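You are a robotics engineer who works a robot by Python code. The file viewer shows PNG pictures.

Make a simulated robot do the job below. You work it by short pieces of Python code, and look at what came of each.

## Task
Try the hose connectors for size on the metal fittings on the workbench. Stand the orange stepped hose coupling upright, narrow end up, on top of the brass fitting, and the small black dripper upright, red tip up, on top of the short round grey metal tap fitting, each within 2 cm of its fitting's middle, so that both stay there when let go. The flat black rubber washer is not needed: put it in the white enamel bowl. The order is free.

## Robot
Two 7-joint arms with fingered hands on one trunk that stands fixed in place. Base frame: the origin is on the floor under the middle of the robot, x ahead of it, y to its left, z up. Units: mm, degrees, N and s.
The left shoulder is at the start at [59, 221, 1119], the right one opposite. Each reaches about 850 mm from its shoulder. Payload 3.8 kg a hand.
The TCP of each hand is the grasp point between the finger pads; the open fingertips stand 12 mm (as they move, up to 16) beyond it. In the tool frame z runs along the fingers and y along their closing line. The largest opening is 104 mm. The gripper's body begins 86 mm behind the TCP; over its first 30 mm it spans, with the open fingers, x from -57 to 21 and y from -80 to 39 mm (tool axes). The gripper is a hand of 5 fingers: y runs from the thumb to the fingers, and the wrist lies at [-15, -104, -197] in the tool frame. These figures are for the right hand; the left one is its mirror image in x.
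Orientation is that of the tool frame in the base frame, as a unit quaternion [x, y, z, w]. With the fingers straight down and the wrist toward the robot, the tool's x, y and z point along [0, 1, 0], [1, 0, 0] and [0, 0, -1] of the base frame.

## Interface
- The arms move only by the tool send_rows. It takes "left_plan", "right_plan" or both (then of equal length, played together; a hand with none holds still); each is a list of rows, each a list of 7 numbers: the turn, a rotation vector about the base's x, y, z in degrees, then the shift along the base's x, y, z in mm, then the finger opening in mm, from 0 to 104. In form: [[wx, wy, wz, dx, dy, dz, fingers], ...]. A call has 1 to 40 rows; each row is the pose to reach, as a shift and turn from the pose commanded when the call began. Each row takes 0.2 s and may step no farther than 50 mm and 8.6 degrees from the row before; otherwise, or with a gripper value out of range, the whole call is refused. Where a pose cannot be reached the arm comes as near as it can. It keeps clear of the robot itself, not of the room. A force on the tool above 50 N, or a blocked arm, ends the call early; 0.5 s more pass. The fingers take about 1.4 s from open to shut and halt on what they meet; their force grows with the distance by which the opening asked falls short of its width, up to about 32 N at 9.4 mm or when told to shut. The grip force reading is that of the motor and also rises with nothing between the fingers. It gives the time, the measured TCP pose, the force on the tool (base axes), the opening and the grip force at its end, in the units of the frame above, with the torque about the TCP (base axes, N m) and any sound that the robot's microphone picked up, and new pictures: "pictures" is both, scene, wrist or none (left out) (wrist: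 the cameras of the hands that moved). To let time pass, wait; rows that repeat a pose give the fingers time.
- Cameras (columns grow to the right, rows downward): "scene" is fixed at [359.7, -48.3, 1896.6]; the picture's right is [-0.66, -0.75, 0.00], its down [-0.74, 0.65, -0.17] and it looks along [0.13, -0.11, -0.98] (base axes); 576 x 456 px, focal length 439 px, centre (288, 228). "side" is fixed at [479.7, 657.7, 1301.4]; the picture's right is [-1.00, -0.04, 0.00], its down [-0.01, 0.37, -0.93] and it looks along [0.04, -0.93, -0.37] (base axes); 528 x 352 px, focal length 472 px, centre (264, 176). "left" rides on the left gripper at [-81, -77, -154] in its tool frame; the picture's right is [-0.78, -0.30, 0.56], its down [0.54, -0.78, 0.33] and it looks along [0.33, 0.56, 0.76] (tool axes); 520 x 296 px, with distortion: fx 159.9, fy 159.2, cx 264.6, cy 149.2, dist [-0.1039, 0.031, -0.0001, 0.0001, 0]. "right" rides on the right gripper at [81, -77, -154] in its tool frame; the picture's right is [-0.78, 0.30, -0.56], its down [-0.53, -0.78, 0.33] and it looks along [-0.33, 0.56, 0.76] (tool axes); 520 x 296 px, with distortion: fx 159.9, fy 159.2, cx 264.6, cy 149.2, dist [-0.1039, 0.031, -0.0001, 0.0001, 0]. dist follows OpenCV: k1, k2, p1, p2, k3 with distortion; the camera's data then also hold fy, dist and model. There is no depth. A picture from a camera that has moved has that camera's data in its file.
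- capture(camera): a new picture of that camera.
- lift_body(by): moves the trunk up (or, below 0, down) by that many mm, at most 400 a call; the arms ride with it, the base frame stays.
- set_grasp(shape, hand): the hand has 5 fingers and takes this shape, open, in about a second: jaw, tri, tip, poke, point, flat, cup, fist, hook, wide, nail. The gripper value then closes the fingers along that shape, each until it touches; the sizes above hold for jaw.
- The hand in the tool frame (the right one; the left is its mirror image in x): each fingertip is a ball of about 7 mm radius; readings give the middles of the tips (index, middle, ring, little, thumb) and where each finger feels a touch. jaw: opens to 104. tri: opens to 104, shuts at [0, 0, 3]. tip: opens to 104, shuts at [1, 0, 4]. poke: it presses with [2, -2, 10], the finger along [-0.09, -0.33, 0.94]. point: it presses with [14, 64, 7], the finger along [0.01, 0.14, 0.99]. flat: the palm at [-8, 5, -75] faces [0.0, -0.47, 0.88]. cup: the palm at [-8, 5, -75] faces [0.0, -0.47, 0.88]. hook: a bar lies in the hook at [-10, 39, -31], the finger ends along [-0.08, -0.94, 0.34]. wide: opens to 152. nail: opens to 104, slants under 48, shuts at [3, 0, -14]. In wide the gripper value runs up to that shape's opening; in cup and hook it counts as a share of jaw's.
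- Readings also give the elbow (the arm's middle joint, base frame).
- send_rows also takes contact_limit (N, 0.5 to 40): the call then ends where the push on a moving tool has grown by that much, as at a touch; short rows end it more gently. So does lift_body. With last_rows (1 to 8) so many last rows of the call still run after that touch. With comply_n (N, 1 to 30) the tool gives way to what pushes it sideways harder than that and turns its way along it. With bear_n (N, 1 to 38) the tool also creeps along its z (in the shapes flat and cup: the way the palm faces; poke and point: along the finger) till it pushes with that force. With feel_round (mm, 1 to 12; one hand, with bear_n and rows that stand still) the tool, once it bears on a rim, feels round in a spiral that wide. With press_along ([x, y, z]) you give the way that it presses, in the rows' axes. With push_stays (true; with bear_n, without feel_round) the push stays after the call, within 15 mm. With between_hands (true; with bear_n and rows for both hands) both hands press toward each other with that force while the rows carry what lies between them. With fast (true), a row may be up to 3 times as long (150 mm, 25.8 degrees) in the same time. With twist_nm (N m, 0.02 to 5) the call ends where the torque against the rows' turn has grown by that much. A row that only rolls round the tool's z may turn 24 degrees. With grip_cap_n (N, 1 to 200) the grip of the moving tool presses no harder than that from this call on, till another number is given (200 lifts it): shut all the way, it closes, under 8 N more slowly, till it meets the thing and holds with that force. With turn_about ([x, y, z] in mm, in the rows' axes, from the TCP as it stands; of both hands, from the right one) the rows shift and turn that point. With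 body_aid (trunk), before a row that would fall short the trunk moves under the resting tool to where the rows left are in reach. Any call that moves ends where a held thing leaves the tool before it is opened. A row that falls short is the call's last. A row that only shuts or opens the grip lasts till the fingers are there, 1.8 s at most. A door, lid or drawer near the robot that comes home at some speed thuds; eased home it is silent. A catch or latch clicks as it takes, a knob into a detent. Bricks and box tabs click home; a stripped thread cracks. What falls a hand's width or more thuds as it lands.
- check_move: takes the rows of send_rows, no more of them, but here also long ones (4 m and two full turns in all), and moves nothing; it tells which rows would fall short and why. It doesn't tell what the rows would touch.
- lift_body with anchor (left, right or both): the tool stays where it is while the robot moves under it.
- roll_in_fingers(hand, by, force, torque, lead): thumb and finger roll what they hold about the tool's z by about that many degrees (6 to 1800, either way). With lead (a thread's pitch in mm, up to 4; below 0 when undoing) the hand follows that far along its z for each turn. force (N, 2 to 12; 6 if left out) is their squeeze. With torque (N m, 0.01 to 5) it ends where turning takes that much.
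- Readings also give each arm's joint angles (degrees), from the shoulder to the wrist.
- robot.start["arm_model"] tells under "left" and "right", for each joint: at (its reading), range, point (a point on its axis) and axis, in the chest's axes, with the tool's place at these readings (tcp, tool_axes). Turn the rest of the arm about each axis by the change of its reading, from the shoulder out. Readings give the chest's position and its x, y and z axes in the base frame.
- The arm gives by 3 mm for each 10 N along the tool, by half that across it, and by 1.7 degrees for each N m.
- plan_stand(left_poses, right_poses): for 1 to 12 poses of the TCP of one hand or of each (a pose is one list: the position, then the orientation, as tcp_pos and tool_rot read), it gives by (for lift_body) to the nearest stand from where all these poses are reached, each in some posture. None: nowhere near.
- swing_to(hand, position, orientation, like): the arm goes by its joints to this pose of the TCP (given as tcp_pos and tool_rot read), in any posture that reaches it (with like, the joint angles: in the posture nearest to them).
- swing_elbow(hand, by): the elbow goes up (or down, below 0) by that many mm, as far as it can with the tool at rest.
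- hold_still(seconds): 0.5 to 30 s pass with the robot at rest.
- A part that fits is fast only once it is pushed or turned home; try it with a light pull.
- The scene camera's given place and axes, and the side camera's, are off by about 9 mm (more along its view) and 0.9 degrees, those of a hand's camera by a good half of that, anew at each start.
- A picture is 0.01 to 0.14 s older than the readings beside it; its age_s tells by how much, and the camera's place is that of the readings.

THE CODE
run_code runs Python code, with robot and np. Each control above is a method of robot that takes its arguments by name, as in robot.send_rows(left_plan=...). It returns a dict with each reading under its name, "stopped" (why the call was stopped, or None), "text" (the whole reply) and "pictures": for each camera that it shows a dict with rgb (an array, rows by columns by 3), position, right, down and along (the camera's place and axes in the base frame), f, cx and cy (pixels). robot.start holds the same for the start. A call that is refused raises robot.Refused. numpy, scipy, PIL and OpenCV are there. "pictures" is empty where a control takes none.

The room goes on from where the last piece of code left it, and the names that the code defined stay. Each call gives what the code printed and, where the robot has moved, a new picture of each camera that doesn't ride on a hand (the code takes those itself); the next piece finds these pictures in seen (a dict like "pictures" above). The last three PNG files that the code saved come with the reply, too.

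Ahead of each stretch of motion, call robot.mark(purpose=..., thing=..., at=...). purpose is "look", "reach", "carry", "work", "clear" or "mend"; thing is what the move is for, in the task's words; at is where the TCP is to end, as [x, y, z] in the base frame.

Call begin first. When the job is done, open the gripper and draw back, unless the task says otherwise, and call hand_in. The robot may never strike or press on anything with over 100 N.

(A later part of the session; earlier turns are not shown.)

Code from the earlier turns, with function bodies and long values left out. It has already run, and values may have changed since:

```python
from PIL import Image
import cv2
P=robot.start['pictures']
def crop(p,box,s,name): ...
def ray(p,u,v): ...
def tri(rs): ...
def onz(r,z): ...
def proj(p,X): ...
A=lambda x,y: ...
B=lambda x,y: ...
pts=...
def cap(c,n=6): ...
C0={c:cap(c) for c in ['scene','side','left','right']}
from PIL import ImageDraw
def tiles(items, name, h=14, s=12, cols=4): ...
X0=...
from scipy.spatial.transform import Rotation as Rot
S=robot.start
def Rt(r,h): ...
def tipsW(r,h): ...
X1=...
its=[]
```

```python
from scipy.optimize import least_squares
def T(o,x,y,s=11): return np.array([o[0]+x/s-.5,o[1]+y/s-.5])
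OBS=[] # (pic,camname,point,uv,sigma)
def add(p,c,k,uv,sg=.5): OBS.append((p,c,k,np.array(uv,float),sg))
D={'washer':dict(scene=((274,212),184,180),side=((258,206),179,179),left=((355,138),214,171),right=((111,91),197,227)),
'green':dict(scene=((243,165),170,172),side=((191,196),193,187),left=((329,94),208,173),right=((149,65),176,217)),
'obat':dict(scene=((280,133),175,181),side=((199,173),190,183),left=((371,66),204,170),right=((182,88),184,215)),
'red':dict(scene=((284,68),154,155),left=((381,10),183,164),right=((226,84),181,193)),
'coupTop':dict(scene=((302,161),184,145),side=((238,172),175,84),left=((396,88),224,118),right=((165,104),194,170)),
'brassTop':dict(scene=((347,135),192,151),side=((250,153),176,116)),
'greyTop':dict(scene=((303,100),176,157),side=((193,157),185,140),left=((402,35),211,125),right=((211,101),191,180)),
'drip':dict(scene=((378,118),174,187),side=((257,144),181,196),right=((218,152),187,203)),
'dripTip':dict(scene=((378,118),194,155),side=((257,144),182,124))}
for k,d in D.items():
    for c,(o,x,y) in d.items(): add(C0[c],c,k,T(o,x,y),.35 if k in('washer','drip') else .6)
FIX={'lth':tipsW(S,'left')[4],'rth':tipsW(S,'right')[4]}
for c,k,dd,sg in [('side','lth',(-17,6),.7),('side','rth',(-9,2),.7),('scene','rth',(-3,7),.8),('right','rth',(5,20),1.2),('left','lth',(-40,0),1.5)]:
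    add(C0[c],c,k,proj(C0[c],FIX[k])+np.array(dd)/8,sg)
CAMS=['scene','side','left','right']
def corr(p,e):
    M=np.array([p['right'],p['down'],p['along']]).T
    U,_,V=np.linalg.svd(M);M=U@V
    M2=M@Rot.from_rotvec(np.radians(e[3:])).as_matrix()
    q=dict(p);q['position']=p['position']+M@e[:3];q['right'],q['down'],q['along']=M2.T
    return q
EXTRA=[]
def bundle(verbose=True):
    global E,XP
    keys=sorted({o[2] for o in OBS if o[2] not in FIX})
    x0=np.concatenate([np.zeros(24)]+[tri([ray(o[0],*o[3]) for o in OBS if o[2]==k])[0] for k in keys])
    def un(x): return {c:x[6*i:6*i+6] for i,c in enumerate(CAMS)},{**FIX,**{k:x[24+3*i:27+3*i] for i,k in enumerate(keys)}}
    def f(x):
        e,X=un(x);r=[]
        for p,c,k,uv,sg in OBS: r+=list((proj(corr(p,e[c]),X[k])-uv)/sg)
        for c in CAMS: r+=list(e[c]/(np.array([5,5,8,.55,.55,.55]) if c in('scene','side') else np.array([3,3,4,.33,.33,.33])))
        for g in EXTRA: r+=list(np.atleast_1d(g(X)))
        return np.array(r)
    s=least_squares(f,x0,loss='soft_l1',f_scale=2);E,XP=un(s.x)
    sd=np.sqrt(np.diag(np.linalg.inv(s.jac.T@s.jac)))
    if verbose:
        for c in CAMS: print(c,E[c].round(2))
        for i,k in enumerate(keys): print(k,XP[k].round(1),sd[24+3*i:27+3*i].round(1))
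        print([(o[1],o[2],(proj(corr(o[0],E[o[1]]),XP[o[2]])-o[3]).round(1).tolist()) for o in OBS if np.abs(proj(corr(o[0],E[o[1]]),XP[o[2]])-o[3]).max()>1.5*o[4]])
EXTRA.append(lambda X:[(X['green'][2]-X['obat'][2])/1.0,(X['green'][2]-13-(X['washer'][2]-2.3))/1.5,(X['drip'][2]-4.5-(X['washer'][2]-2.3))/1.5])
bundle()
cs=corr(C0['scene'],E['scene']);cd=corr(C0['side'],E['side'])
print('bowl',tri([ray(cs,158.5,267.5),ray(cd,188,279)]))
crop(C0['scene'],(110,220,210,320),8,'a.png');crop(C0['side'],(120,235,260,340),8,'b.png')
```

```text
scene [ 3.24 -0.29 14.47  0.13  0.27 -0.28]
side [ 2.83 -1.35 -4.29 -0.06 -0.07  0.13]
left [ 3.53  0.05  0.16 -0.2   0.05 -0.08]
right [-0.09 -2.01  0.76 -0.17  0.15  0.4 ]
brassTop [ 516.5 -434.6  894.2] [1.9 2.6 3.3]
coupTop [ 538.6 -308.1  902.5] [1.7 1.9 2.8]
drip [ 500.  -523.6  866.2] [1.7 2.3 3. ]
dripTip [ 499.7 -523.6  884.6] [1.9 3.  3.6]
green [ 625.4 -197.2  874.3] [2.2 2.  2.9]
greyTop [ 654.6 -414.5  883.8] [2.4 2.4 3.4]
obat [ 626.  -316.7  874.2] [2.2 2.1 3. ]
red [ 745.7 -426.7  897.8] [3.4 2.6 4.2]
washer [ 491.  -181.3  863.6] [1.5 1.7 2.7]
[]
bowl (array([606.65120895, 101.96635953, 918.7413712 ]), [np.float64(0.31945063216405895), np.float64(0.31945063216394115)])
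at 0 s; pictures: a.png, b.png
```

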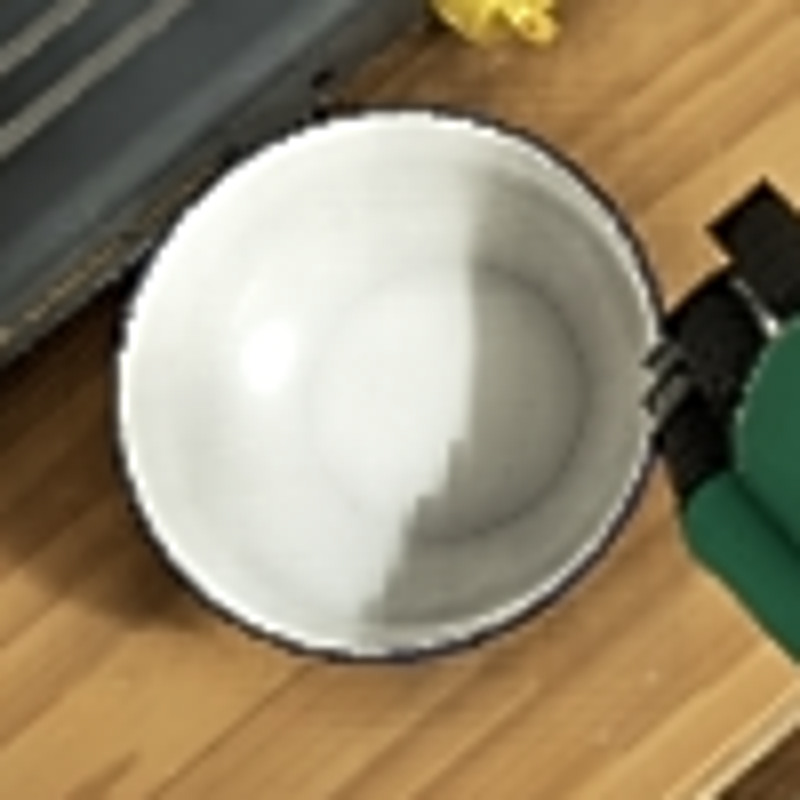

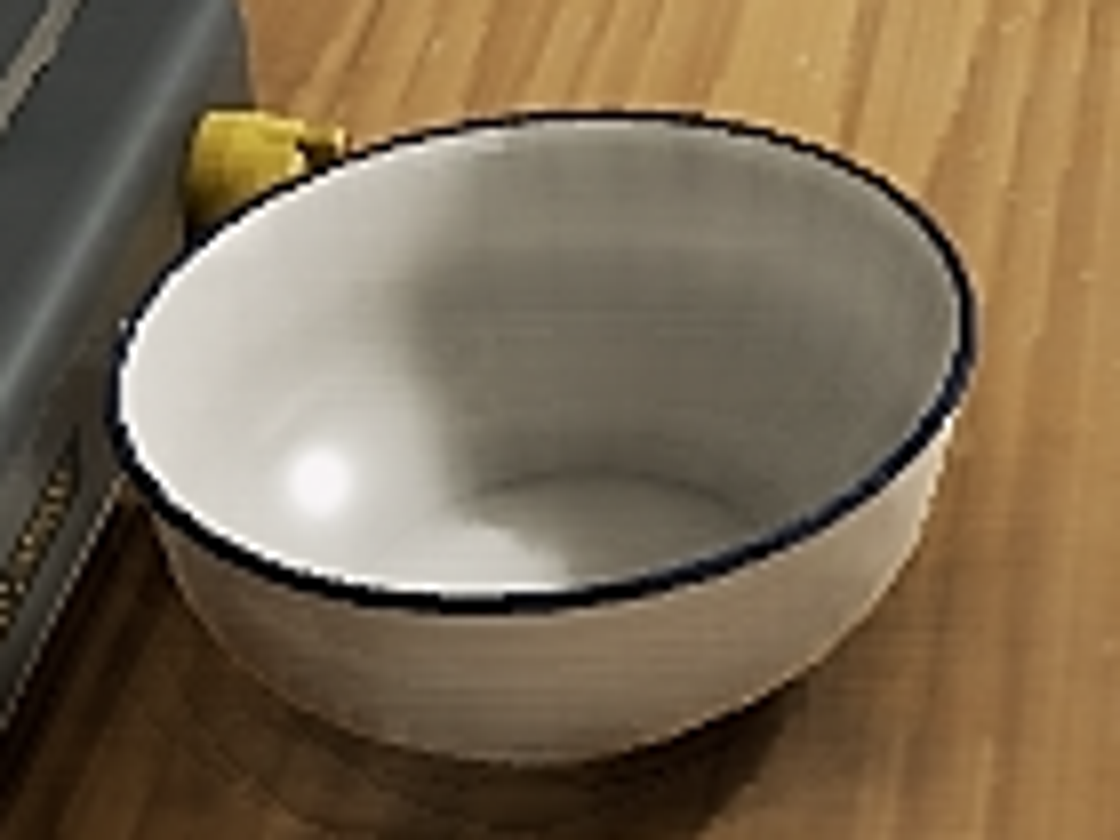

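```python
from scipy.interpolate import CubicSpline, PchipInterpolator
R0=Rot.from_matrix(np.array([[0,1,0],[1,0,0],[0,0,-1.]]))
def yawR(a): return Rot.from_euler('z',a,degrees=True)*R0
LAST=S
CMD={h:[np.array(S[h+'_tcp_pos'],float),Rot.from_quat(S[h+'_tool_rot'])] for h in('left','right')}
def path(h,wps,Rg=None,g0=None,g1=None,step=38,n=None,rot_end=1.,g_end=1.):
    p0,r0=CMD[h];W=np.array([p0]+[np.array(w,float) for w in wps])
    d=np.r_[0,np.cumsum(np.linalg.norm(np.diff(W,axis=0),axis=1))]
    sp=PchipInterpolator(d/d[-1],W)
    rv=np.zeros(3) if Rg is None else (Rg*r0.inv()).as_rotvec(degrees=True)
    if g1 is None:g1=g0
    N=n or 2
    while True:
        u=np.arange(N+1)/N;s=.35*u+.65*(3*u*u-2*u**3)
        pts=sp(s)-p0;rs=np.outer(np.clip(s/rot_end,0,1),rv)
        if np.linalg.norm(np.diff(pts,axis=0),axis=1).max()<=step and np.linalg.norm(np.diff(rs,axis=0),axis=1).max()<=8: break
        N+=1
    g=g0+(g1-g0)*np.clip(s/g_end,0,1)
    return np.c_[rs,pts,g][1:].round(2).tolist()
def show(r,h):
    print('stopped',r['stopped'],'t',r['t'])
    for k in r:
        if k.startswith(h) : print(' ',k,r[k])
def go(h,rows,track=True,**kw):
    global LAST
    r=robot.send_rows(**{h+'_plan':rows},**kw);LAST=r
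    if r['stopped'] is None and 'bear_n' not in kw:
        CMD[h]=[CMD[h][0]+np.array(rows[-1][3:6]),Rot.from_rotvec(rows[-1][:3],degrees=True)*CMD[h][1]]
    else:
        CMD[h]=[np.array(r[h+'_tcp_pos'],float),Rot.from_rotvec(rows[-1][:3],degrees=True)*CMD[h][1]]
    print(r['text']);return r
def chk(h,poses):
    p0,r0=CMD[h]
    rows=[list((R*r0.inv()).as_rotvec(degrees=True))+list(np.array(p)-p0)+[40] for p,R in poses]
    print(robot.check_move(**{h+'_plan':[[float(v) for v in r] for r in rows]})['text'])
for a in(-60,-75,-90):
    chk('left',[([491,-181,930],yawR(a)),([491,-181,855],yawR(a)),([491,-181,960],yawR(a)),([606,102,980],yawR(-45)),([606,102,880],yawR(-45)),([590,110,1020],yawR(-45))])
for a in(0,20,40):
    chk('right',[([500,-524,940],yawR(a)),([500,-524,868],yawR(a)),([500,-524,930],yawR(a)),([655,-414,930],yawR(a)),([655,-414,890],yawR(a)),([655,-414,970],yawR(a)),([539,-308,960],yawR(a)),([539,-308,870],yawR(a)),([516,-435,940],yawR(a)),([516,-435,900],yawR(a)),([516,-435,1020],yawR(a))])
```

```text
every row is in reach
left fingertips at the last pose, as now bent (base frame): [[627.0, 65.0, 1018.0], [639.0, 76.0, 1017.0], [652.0, 88.0, 1021.0], [661.0, 100.0, 1040.0], [548.0, 152.0, 1019.0]]
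every row is in reach
left fingertips at the last pose, as now bent (base frame): [[627.0, 65.0, 1018.0], [639.0, 76.0, 1017.0], [652.0, 88.0, 1021.0], [661.0, 100.0, 1040.0], [548.0, 152.0, 1019.0]]
every row is in reach
left fingertips at the last pose, as now bent (base frame): [[627.0, 65.0, 1018.0], [639.0, 76.0, 1017.0], [652.0, 88.0, 1021.0], [661.0, 100.0, 1040.0], [548.0, 152.0, 1019.0]]
every row is in reach
right fingertips at the last pose, as now bent (base frame): [[574.0, -429.0, 1019.0], [575.0, -446.0, 1018.0], [575.0, -463.0, 1022.0], [573.0, -478.0, 1041.0], [457.0, -435.0, 1020.0]]
every row is in reach
right fingertips at the last pose, as now bent (base frame): [[568.0, -409.0, 1019.0], [575.0, -425.0, 1018.0], [581.0, -441.0, 1022.0], [584.0, -456.0, 1041.0], [461.0, -455.0, 1020.0]]
every row is in reach
right fingertips at the last pose, as now bent (base frame): [[556.0, -393.0, 1019.0], [568.0, -405.0, 1018.0], [579.0, -418.0, 1022.0], [587.0, -431.0, 1041.0], [471.0, -473.0, 1020.0]]
at 0 s; pictures: scene, side
```

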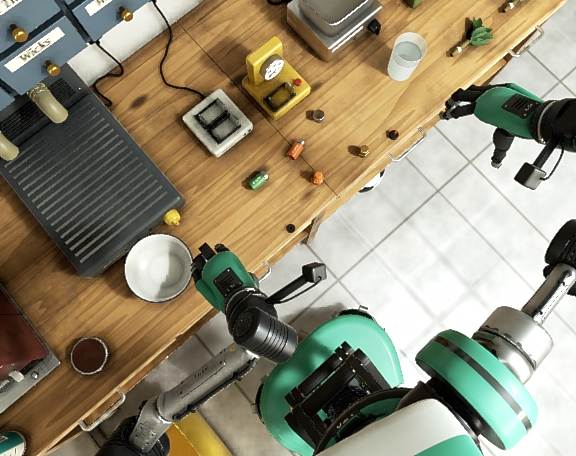

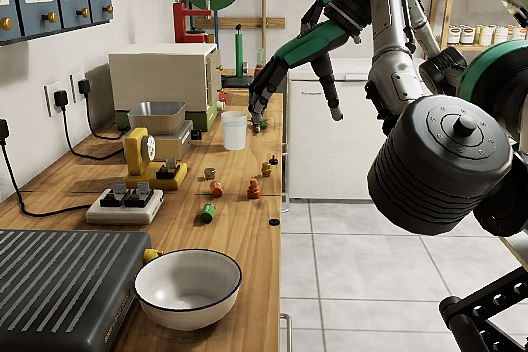

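```python
print('edge',onz(ray(cd,*T((258,206),250,179)),861))
robot.mark(purpose='reach',thing='flat black rubber washer',at=[491,-181,857])
r=robot.set_grasp(shape='nail',hand='left');print(r['text'])
rows=path('left',[[484,-158,975],[490,-178,900]],yawR(-70),104,32,rot_end=.9,g_end=.8)
print(len(rows))
r=go('left',rows)
C1={c:cap(c,4) for c in['scene','side','left']};r1=r
crop(C1['left'],(130,60,390,296),5,'a.png')
crop(C1['side'],(210,130,350,250),8,'b.png')
```

```text
edge [ 478.12811593 -186.82288621  861.        ]
t: 0.9
left_tcp_pos: [455.3, -25.8, 1125.7]
left_tool_rot: [0.707, 0.707, 0.0, 0.0]
left_force: [0.0, -0.6, -0.7]
left_moment: [0.0, 0.03, 0.03]
left_gripper_width: 103.2
left_grasp_force: 0.0
left_shape: nail
left_fingertips: [[-1.7, 57.7, 2.8], [8.7, -3.8, -41.5], [25.2, -8.8, -50.9], [36.0, -9.6, -55.1], [0.3, -59.4, 2.0]]
left_joint angles: [105.1, 15.6, -59.9, 105.1, 63.0, -115.2, 75.1]
left_elbow: [346.3, 273.8, 1161.5]
right_tcp_pos: [367.0, -469.7, 1186.6]
right_tool_rot: [0.708, 0.706, 0.0, -0.001]
right_force: [0.2, -0.2, 0.6]
right_moment: [-0.01, -0.01, 0.0]
right_gripper_width: 103.6
right_grasp_force: 0.0
right_shape: jaw
right_fingertips: [[6.2, 58.1, 3.6], [-10.9, 59.9, 3.6], [-28.1, 58.7, -0.1], [-42.6, 56.8, -19.2], [0.3, -59.1, 2.2]]
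right_joint angles: [26.1, 82.9, 40.5, 104.8, 88.3, -110.5, 10.8]
right_elbow: [87.0, -511.2, 1112.3]
trunk travel left (down, up): [-200.0, 256.0]
chest position: [21.2, 0.2, 1125.5]
chest axes: [[0.9851, 0.0, -0.1721], [0.0, 1.0, 0.0001], [0.1721, -0.0001, 0.9851]]
13
t: 4.0
left_tcp_pos: [489.3, -176.0, 899.1]
left_tool_rot: [0.985, 0.173, 0.001, -0.002]
left_force: [-1.0, -0.4, -0.9]
left_moment: [0.04, 0.04, 0.04]
left_gripper_width: 30.3
left_grasp_force: 0.1
left_shape: nail
left_fingertips: [[-2.1, 21.8, -14.0], [9.7, -4.1, -46.9], [24.9, -7.1, -56.1], [35.6, -8.2, -61.4], [-2.0, -23.0, -15.7]]
left_joint angles: [86.0, 7.3, -77.6, 83.1, 72.7, -61.8, 3.5]
left_elbow: [343.1, 229.4, 1054.6]
right_tcp_pos: [367.0, -469.5, 1186.5]
right_tool_rot: [0.708, 0.706, 0.0, -0.001]
right_force: [0.4, -0.6, -0.4]
right_moment: [-0.03, 0.0, 0.0]
right_gripper_width: 103.6
right_grasp_force: 0.2
right_shape: jaw
right_fingertips: [[6.2, 58.1, 3.6], [-10.9, 59.9, 3.6], [-28.1, 58.7, -0.1], [-42.6, 56.8, -19.2], [0.3, -59.1, 2.2]]
right_joint angles: [26.0, 82.6, 40.4, 105.0, 88.1, -110.6, 10.9]
right_elbow: [87.0, -511.2, 1112.3]
left joints allow a turn about the tool's z of: [70.0, -110.0]
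trunk travel left (down, up): [-200.0, 256.0]
chest position: [20.0, -0.4, 1128.2]
chest axes: [[0.9854, 0.0, -0.1703], [0.0, 1.0, 0.0001], [0.1703, -0.0001, 0.9854]]
at 4 s; pictures: scene, side, a.png, b.png
```

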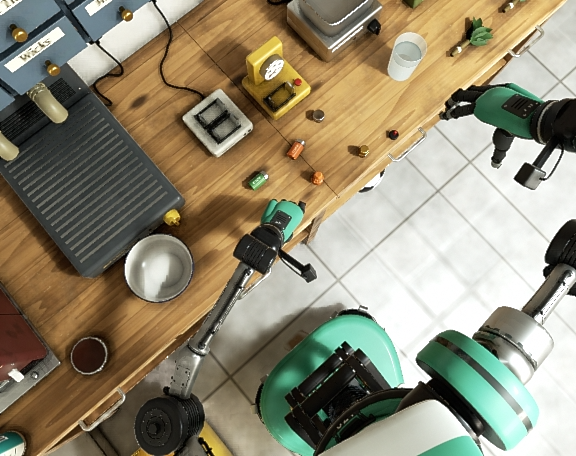

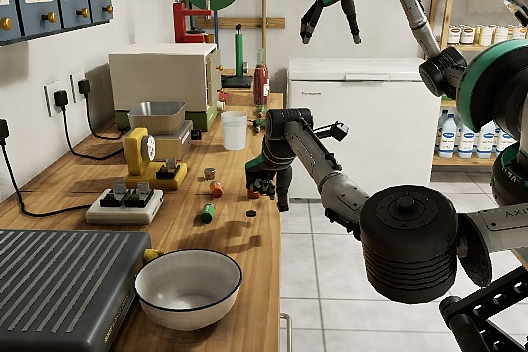

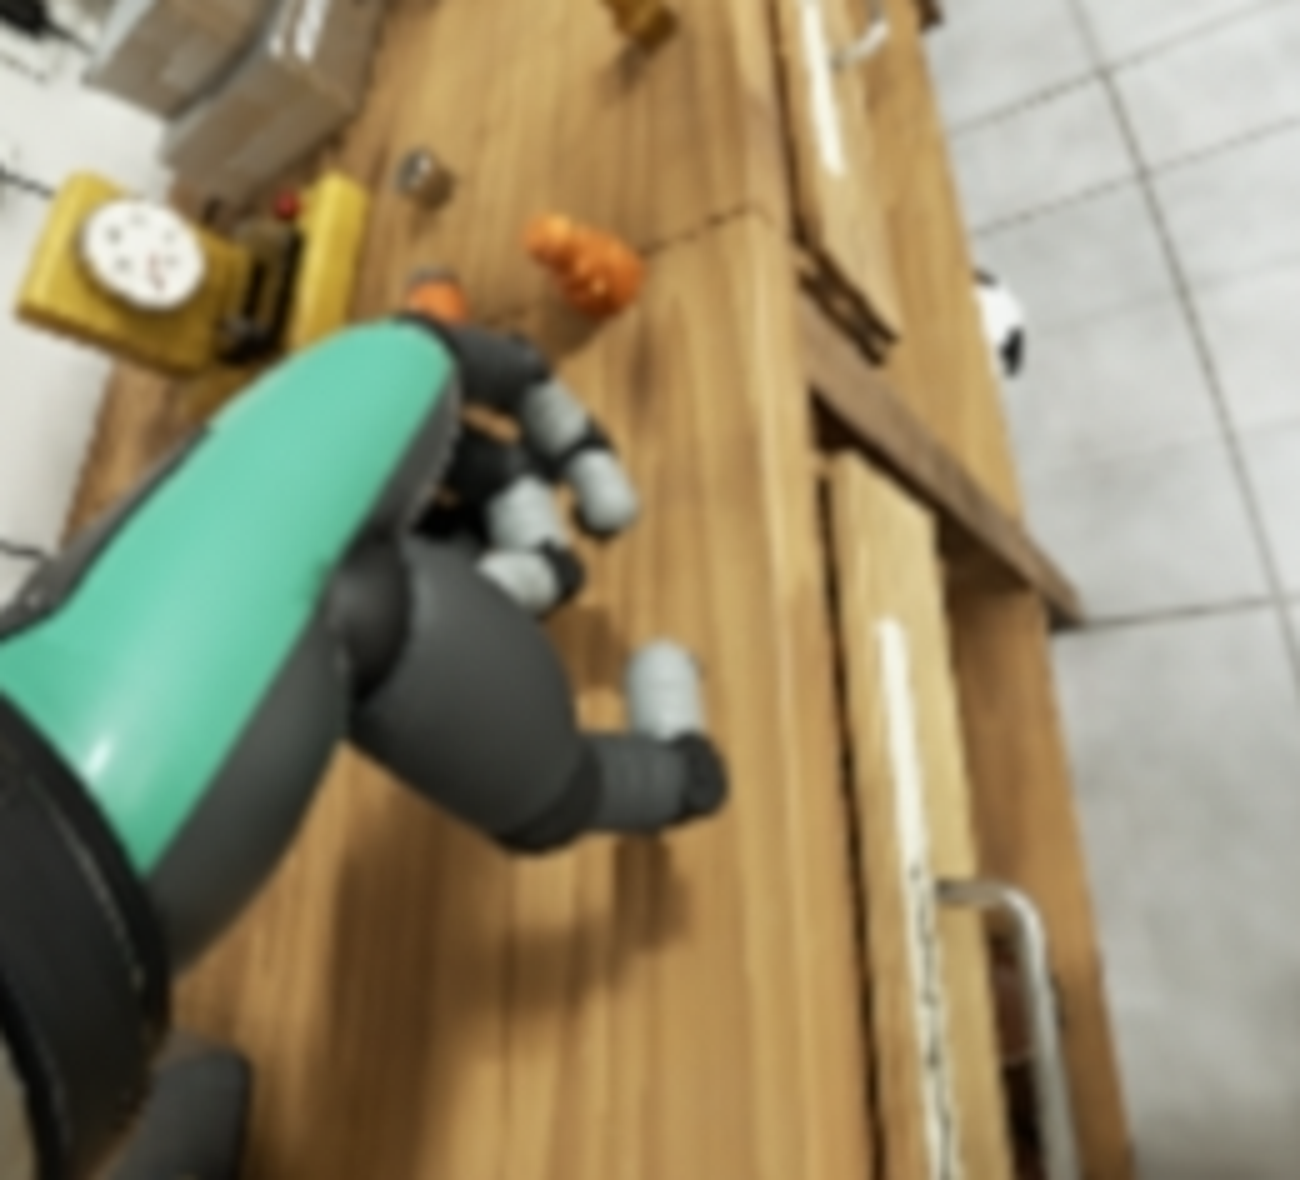

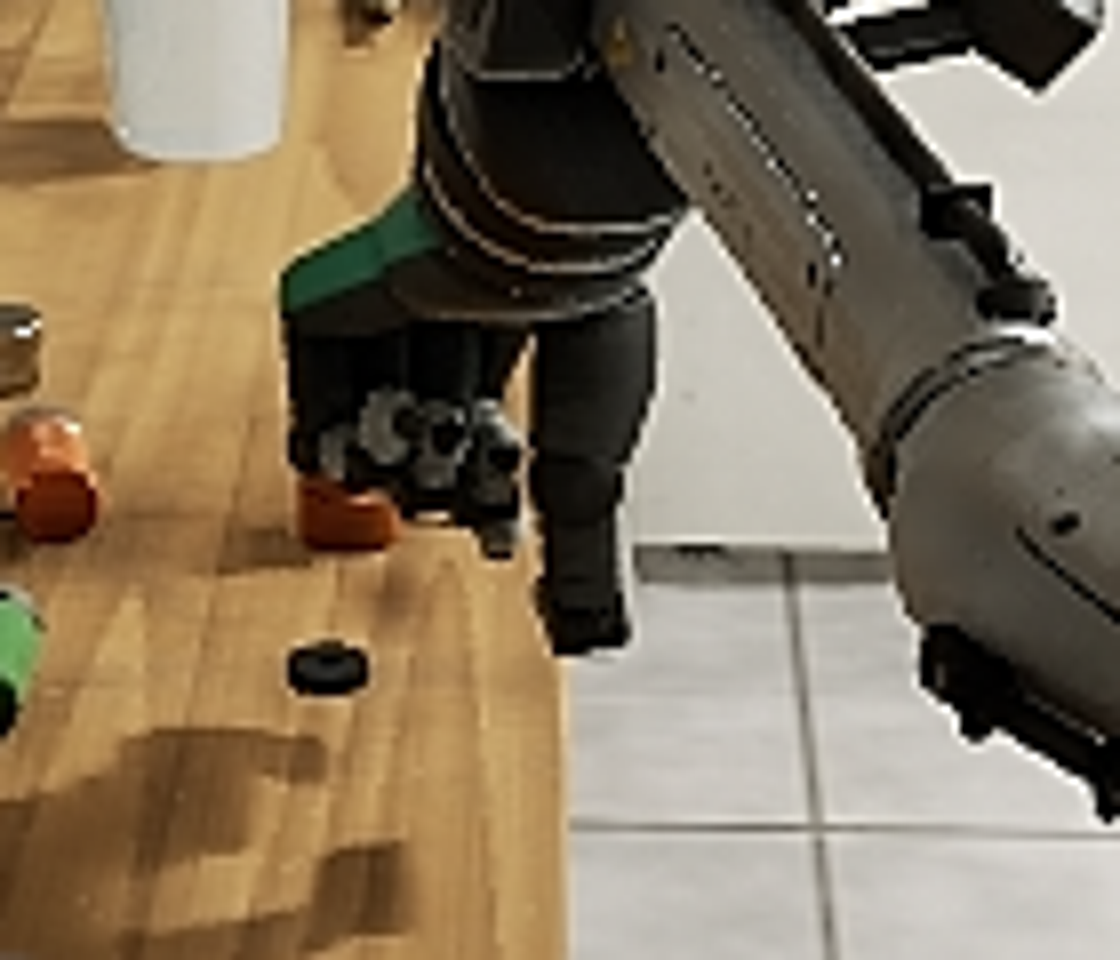

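```python
def darkc(p,uv,h=8,frac=.5):
    u0,v0=int(round(uv[0])),int(round(uv[1]))
    a=p['rgb'][v0-h:v0+h+1,u0-h:u0+h+1,0].astype(float)
    bg=np.median(np.r_[a[0],a[-1],a[:,0],a[:,-1]]);lo=np.percentile(a,4)
    w=np.clip(((bg-a)/(bg-lo)-.25)/.5,0,1)
    from scipy.ndimage import binary_fill_holes,binary_erosion
    w=np.maximum(w,binary_erosion(binary_fill_holes(w>.5)))
    yy,xx=np.mgrid[-h:h+1,-h:h+1]
    return np.array([u0+(w*xx).sum()/w.sum(),v0+(w*yy).sum()/w.sum()]),w.sum()
uv0,a0=darkc(C0['side'],(274,222),6);uv1,a1=darkc(C1['side'],(250.6,213),7)
print(uv0,a0,uv1,a1)
Wn=onz(ray(cd,*uv1),XP['washer'][2]);print(Wn,onz(ray(cd,*uv0),XP['washer'][2]))
cl=corr(C1['left'],E['left'])
print(proj(cl,Wn),proj(cs,Wn))
its=[(C1[c],proj(q,Wn),'w '+c,[proj(q,Wn)]) for c,q in(('scene',cs),('side',cd),('left',cl))]
tiles(its,'a.png',h=22,s=10,cols=3)
for c in('scene','side'):
    d=np.abs(C1[c]['rgb'].astype(int)-C0[c]['rgb']).max(2)
    Image.fromarray(np.clip(d*3,0,255).astype(np.uint8)).resize((d.shape[1]*2,d.shape[0]*2)).save('b.png' if c=='scene' else 'c.png')
```

```text
[273.78830854 221.89651948] 63.777021794446284 [250.46203793 213.28370324] 57.72064077446122
[ 540.2165604  -217.63509993  863.60494332] [ 491.00236402 -180.86683687  863.60494332]
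[248.22419821 161.52495752] [288.13810511 202.40456912]
at 4 s; pictures: a.png, b.png, c.png
```

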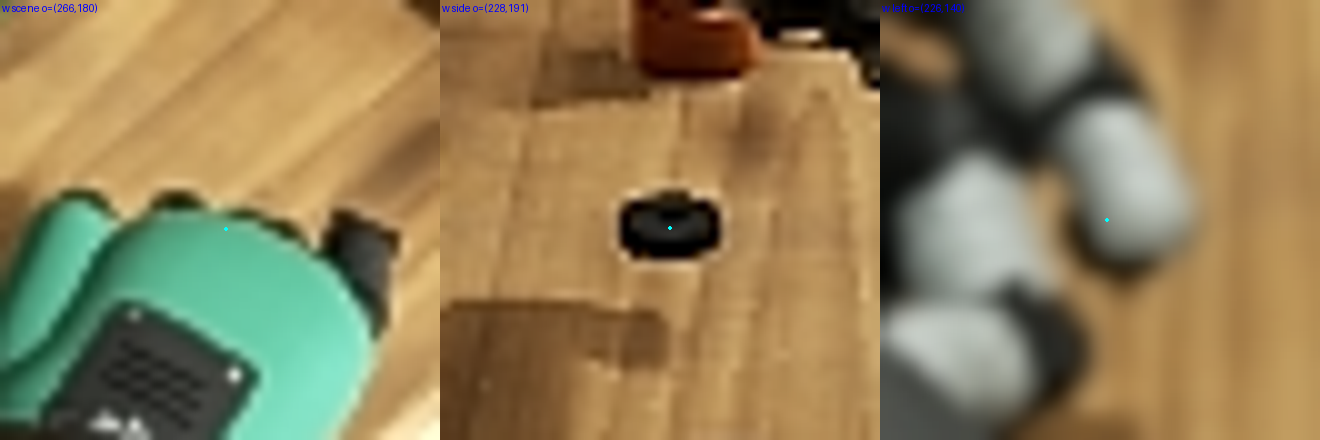

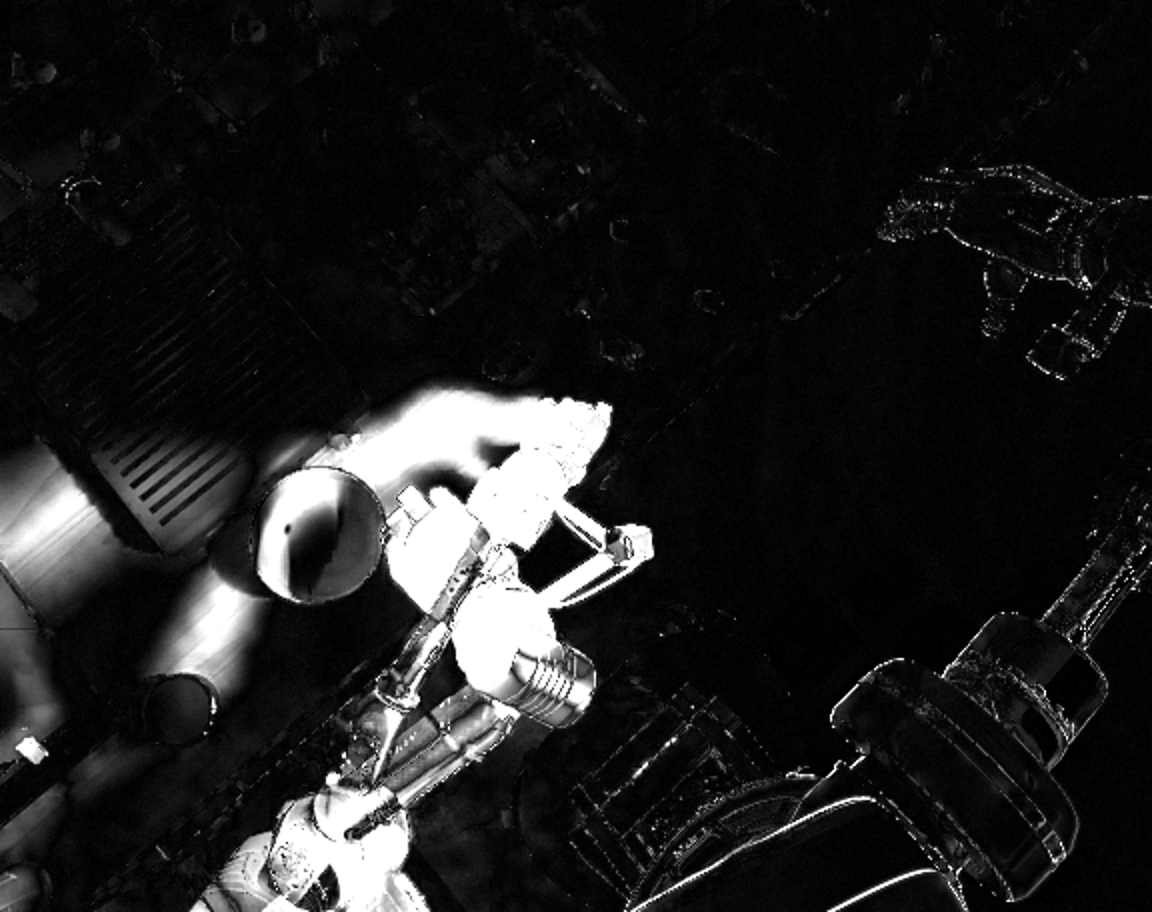

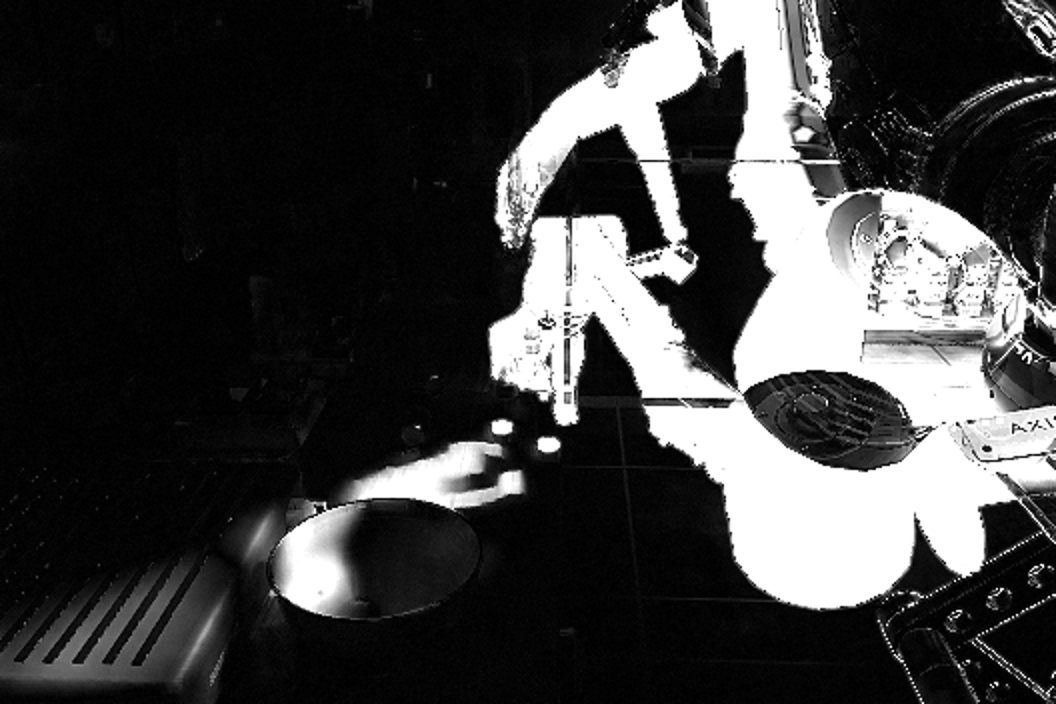

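```python
robot.mark(purpose='reach',thing='flat black rubber washer',at=[542,-218,856])
rows=path('left',[[530,-208,888],[542.3,-217.6,866]],None,32,32,step=24)
print(len(rows))
r=go('left',rows)
C2={c:cap(c,4) for c in['scene','side','left']};r2=r
print(C2['left']['position'],Rt(r,'left')[0]@np.array([-81,-77,-154])+r['left_tcp_pos'])
cl=corr(C2['left'],E['left']);TW=tipsW(r,'left')
its=[(C2[c],proj(q,Wn),'w '+c,[proj(q,Wn),proj(q,TW[0]),proj(q,TW[4])]) for c,q in(('side',cd),('left',cl))]
tiles(its,'a.png',h=36,s=10,cols=2)
```

```text
5
t: 5.7
left_tcp_pos: [541.9, -218.4, 866.8]
left_tool_rot: [0.985, 0.173, 0.001, -0.002]
left_force: [0.0, 0.3, 0.3]
left_moment: [-0.01, -0.02, -0.04]
left_gripper_width: 31.8
left_grasp_force: 0.0
left_shape: nail
left_fingertips: [[-2.4, 22.5, -13.2], [9.7, -4.1, -46.9], [25.0, -7.0, -55.8], [35.6, -8.2, -61.4], [-2.1, -23.9, -15.0]]
left_joint angles: [89.4, -5.9, -84.2, 56.9, 83.2, -53.6, -9.5]
left_elbow: [342.1, 160.4, 1070.7]
right_tcp_pos: [367.0, -469.6, 1186.4]
right_tool_rot: [0.708, 0.706, 0.0, -0.001]
right_force: [0.1, 0.8, -0.2]
right_moment: [-0.03, -0.02, 0.02]
right_gripper_width: 103.6
right_grasp_force: 0.1
right_shape: jaw
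right_fingertips: [[6.2, 58.1, 3.6], [-10.9, 59.9, 3.6], [-28.1, 58.7, -0.1], [-42.6, 56.8, -19.2], [0.3, -59.1, 2.2]]
right_joint angles: [26.1, 82.8, 40.4, 104.9, 88.2, -110.6, 10.9]
right_elbow: [87.0, -511.2, 1112.3]
left joints allow a turn about the tool's z of: [30.0, -80.0]
trunk travel left (down, up): [-200.0, 256.0]
chest position: [18.9, -0.0, 1126.9]
chest axes: [[0.9852, 0.0001, -0.1716], [0.0, 1.0, 0.0003], [0.1716, -0.0003, 0.9852]]
[ 439.1 -174.2 1020.7] [ 439.3126024  -174.2697857  1020.85956653]
at 6 s; pictures: scene, side, a.png
```

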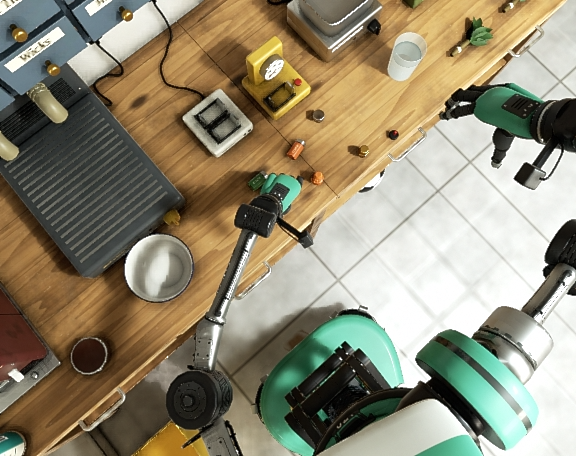

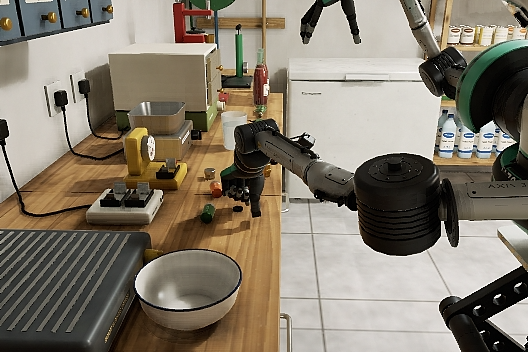

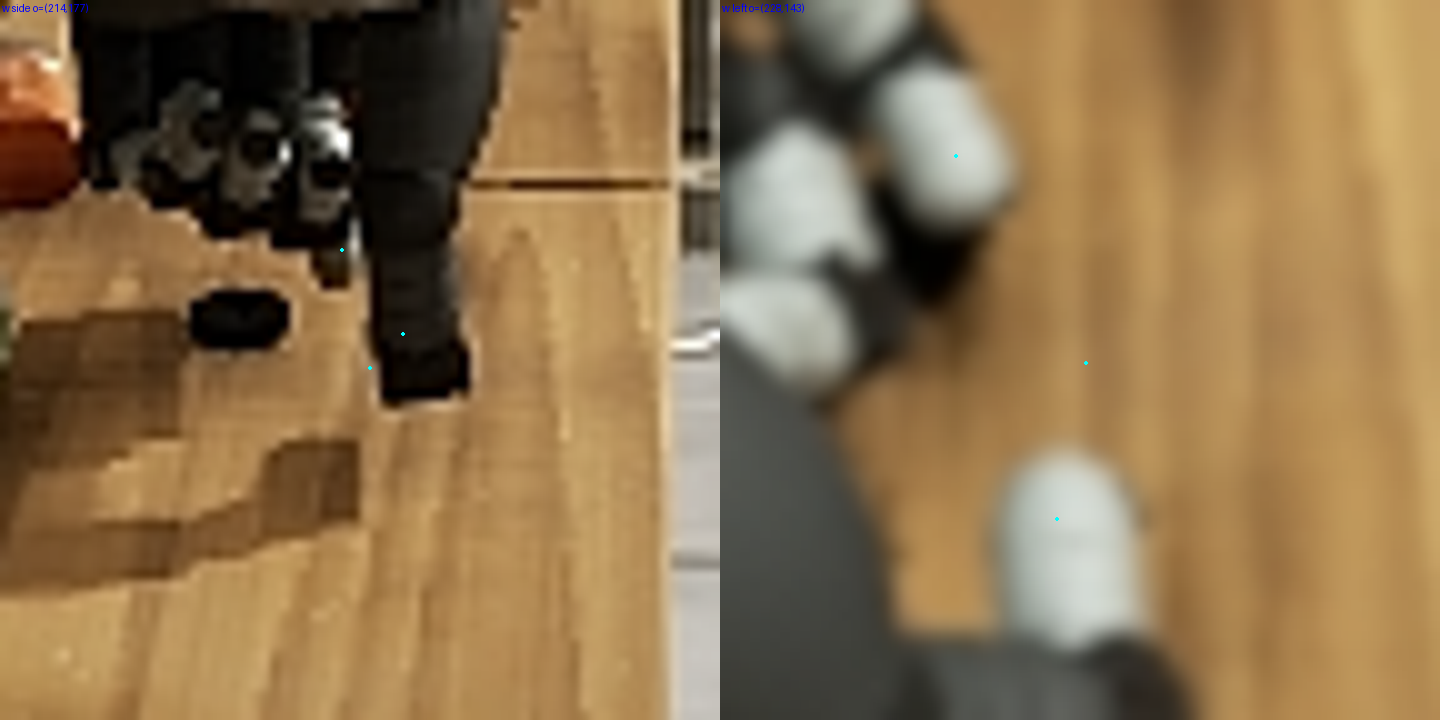

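```python
def wpos(p,uv,h=6):
    uv,a=darkc(p,uv,h);return onz(ray(cd,*uv),XP['washer'][2]),uv,a
print(wpos(C2['side'],(237.5,208.5)))
r=robot.hold_still(seconds=1.0);print(r['t'],r['left_tcp_pos'],r['left_force'])
C3={c:cap(c,4) for c in['scene','side','left']}
print(wpos(C3['side'],(237.5,208.5)))
its=[(C[c],proj(q,Wn+[25,-20,0]),'w '+c,[]) for C in (C2,C3) for c,q in(('side',cd),('left',cl))]
tiles(its,'a.png',h=36,s=8,cols=2)
```

```text
(array([ 569.87297296, -238.34651688,  863.60494332]), array([237.14874915, 208.69010593]), np.float64(58.381578947368425))
6.7 [541.6, -219.0, 865.8] [-0.8, -0.6, -0.6]
(array([ 569.59941095, -239.46700172,  863.60494332]), array([237.32549304, 208.4600348 ]), np.float64(59.653979238754324))
at 7 s; pictures: scene, side, a.png
```

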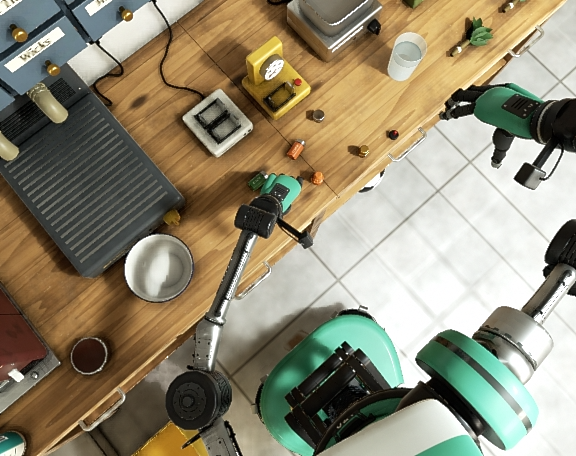

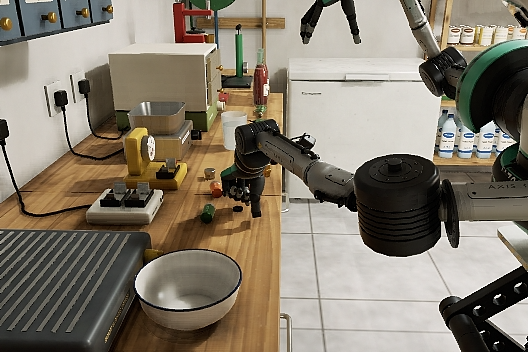

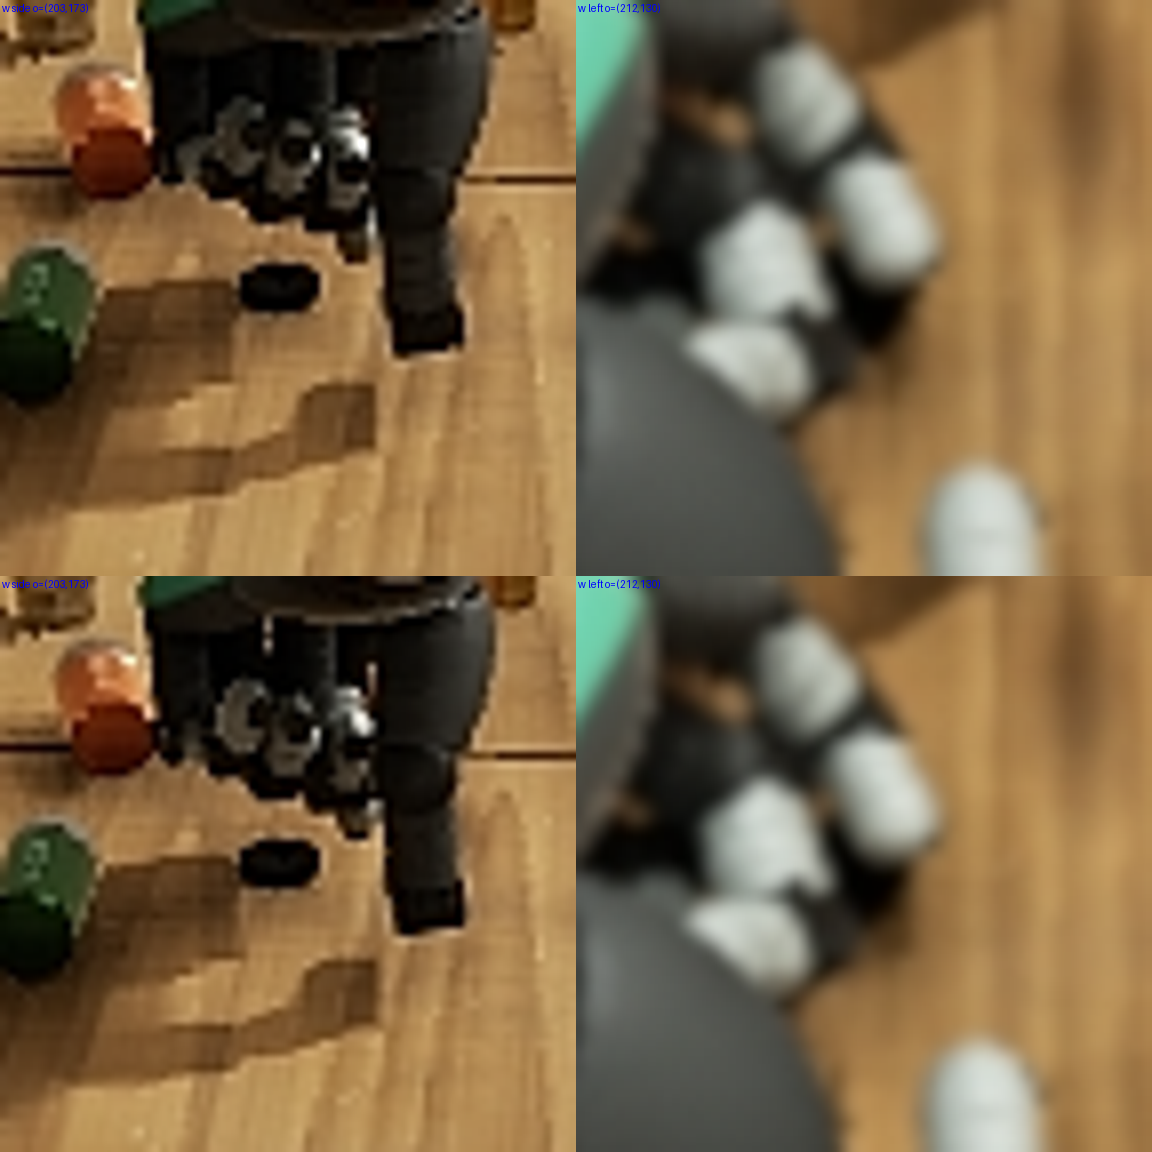

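```python
Wn=np.array([569.7,-239,863.6])
chk('left',[([572,-238.7,866],yawR(-80)),([572,-238.7,850],yawR(-80)),([572,-238.7,930],yawR(-80))])
robot.mark(purpose='reach',thing='flat black rubber washer',at=[572,-239,856])
rows=path('left',[[556,-230,871],[572.2,-238.3,865]],yawR(-80),32,32,step=16)
print(len(rows))
r=go('left',rows)
C4={c:cap(c,4) for c in['scene','side','left']};r4=r
cl=corr(C4['left'],E['left']);TW=tipsW(r,'left')
ring=[Wn+[10.5*np.cos(a),10.5*np.sin(a),0] for a in np.arange(0,6.28,.52)]
its=[(C4[c],proj(q,Wn),'w '+c,[proj(q,x) for x in ring]+[proj(q,TW[0]),proj(q,TW[4])]) for c,q in(('side',cd),('left',cl))]
tiles(its,'a.png',h=40,s=9,cols=2)
```

```text
left hand would fall short: row 2 (row 2: joint 2 at its end (1 is at the shoulder); short by 9.0 mm and 0.0 degrees; another posture of the arm reaches the last pose; with body_aid the robot looks for a place from which the rows are in reach)
left fingertips at the last pose, as now bent (base frame): [[574.0, -262.0, 944.0], [580.0, -233.0, 978.0], [595.0, -227.0, 986.0], [606.0, -224.0, 993.0], [566.0, -215.0, 946.0]]
3
t: 7.8
left_tcp_pos: [571.8, -237.9, 865.9]
left_tool_rot: [0.996, 0.087, 0.0, 0.001]
left_force: [-0.6, -1.0, 0.4]
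left_moment: [0.0, 0.02, 0.0]
left_gripper_width: 31.8
left_grasp_force: 0.0
left_shape: nail
left_fingertips: [[-2.4, 22.5, -13.2], [9.7, -4.1, -46.9], [25.0, -7.0, -55.8], [35.6, -8.2, -61.4], [-2.1, -23.9, -15.0]]
left_joint angles: [92.0, -24.0, -83.4, 20.1, 103.2, -57.6, -44.0]
left_elbow: [312.4, 75.7, 1089.8]
right_tcp_pos: [367.2, -469.3, 1186.4]
right_tool_rot: [0.708, 0.706, -0.001, -0.002]
right_force: [-0.3, -0.1, -0.2]
right_moment: [0.01, -0.01, 0.01]
right_gripper_width: 103.6
right_grasp_force: 0.1
right_shape: jaw
right_fingertips: [[6.2, 58.1, 3.6], [-10.9, 59.9, 3.6], [-28.1, 58.7, -0.1], [-42.6, 56.8, -19.2], [0.3, -59.1, 2.2]]
right_joint angles: [26.1, 82.7, 40.4, 105.0, 88.2, -110.6, 10.9]
right_elbow: [87.0, -511.2, 1112.3]
left joints allow a turn about the tool's z of: [0.0, -70.0]
trunk travel left (down, up): [-200.0, 256.0]
chest position: [18.9, 0.2, 1127.1]
chest axes: [[0.9852, 0.0001, -0.1715], [-0.0001, 1.0, 0.0001], [0.1715, 0.0, 0.9852]]
at 8 s; pictures: scene, side, a.png
```

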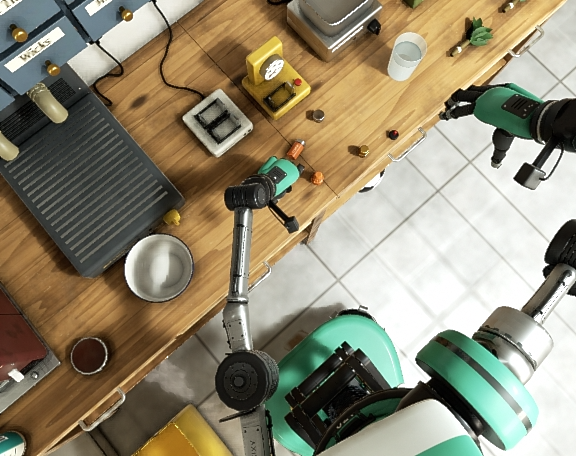

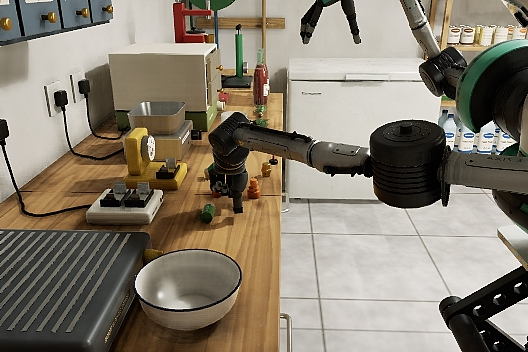

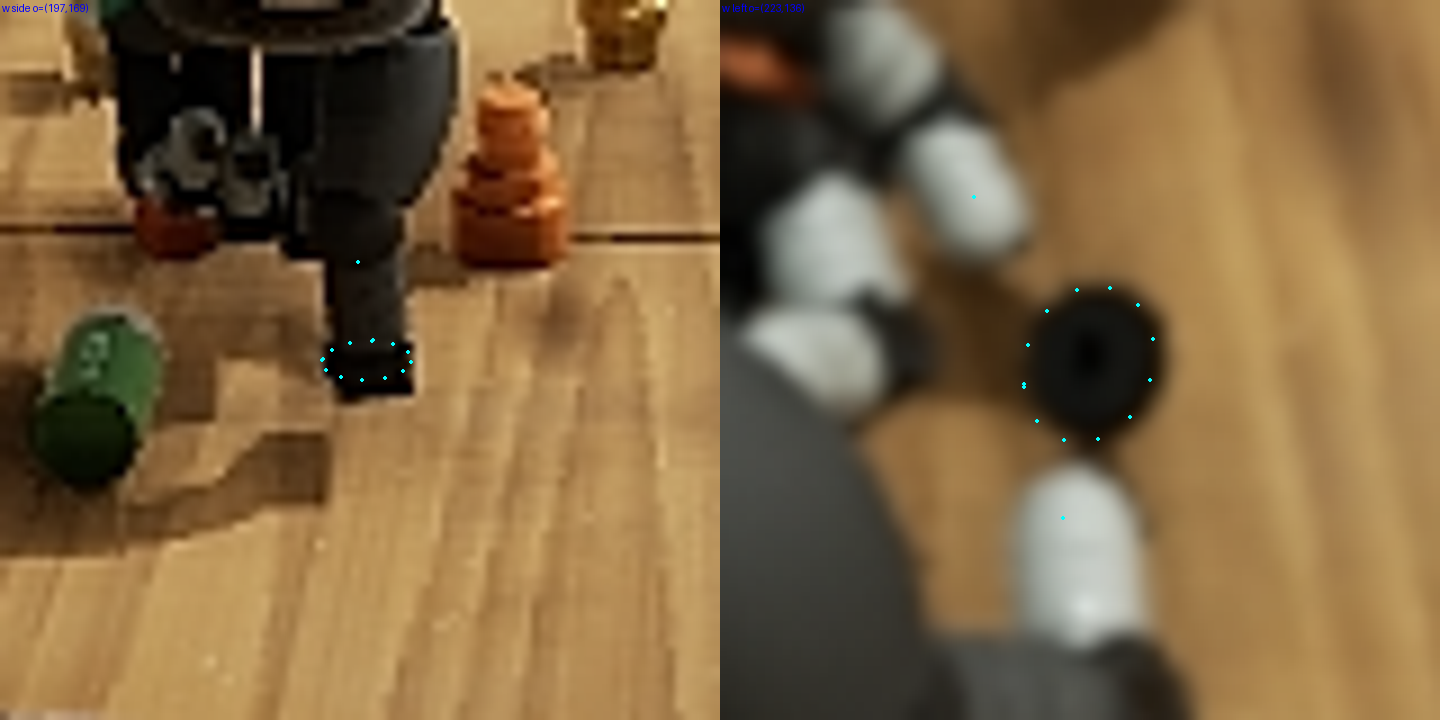

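```python
q=[float(v) for v in yawR(-80).as_quat()]
print(robot.plan_stand(left_poses=[[572,-238,845]+q,[572,-238,930]+q])['text'])
r=robot.lift_body(by=-60,anchor='left');print(r['text'])
for h in('left','right'): CMD[h][0]=np.array(r[h+'_tcp_pos'],float)
CMD['right'][1]=Rot.from_quat(r['right_tool_rot'])
chk('left',[([572,-238.7,845],yawR(-80)),([572,-238.7,930],yawR(-80))])
```

```text
by: None
t: 8.3
left_tcp_pos: [572.1, -237.9, 865.9]
left_tool_rot: [0.996, 0.088, 0.002, 0.001]
left_force: [1.1, 0.3, 0.3]
left_moment: [0.0, -0.02, -0.01]
left_gripper_width: 31.8
left_grasp_force: 0.1
left_shape: nail
left_fingertips: [[-2.4, 22.5, -13.2], [9.7, -4.1, -46.9], [25.0, -7.0, -55.8], [35.6, -8.2, -61.4], [-2.1, -23.9, -15.0]]
left_joint angles: [92.0, -23.9, -83.5, 20.2, 103.1, -57.6, -43.8]
left_elbow: [312.4, 75.7, 1089.8]
left hand out of reach, approached as far as the arm can: row 1
right_tcp_pos: [367.0, -469.5, 1186.4]
right_tool_rot: [0.708, 0.706, 0.0, -0.001]
right_force: [0.3, 0.4, -0.6]
right_moment: [-0.03, -0.01, 0.01]
right_gripper_width: 103.6
right_grasp_force: 0.1
right_shape: jaw
right_fingertips: [[6.2, 58.1, 3.6], [-10.9, 59.9, 3.6], [-28.1, 58.7, -0.1], [-42.6, 56.8, -19.2], [0.3, -59.1, 2.2]]
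right_joint angles: [26.1, 82.7, 40.4, 105.0, 88.2, -110.6, 10.9]
right_elbow: [87.0, -511.2, 1112.3]
trunk travel left (down, up): [-201.0, 256.0]
chest position: [18.8, 0.1, 1127.1]
chest axes: [[0.9852, 0.0, -0.1713], [0.0, 1.0, 0.0002], [0.1713, -0.0002, 0.9852]]
every row is in reach
left fingertips at the last pose, as now bent (base frame): [[573.0, -260.0, 944.0], [579.0, -232.0, 978.0], [594.0, -226.0, 986.0], [605.0, -223.0, 993.0], [565.0, -214.0, 946.0]]
at 8 s; pictures: scene, side
```

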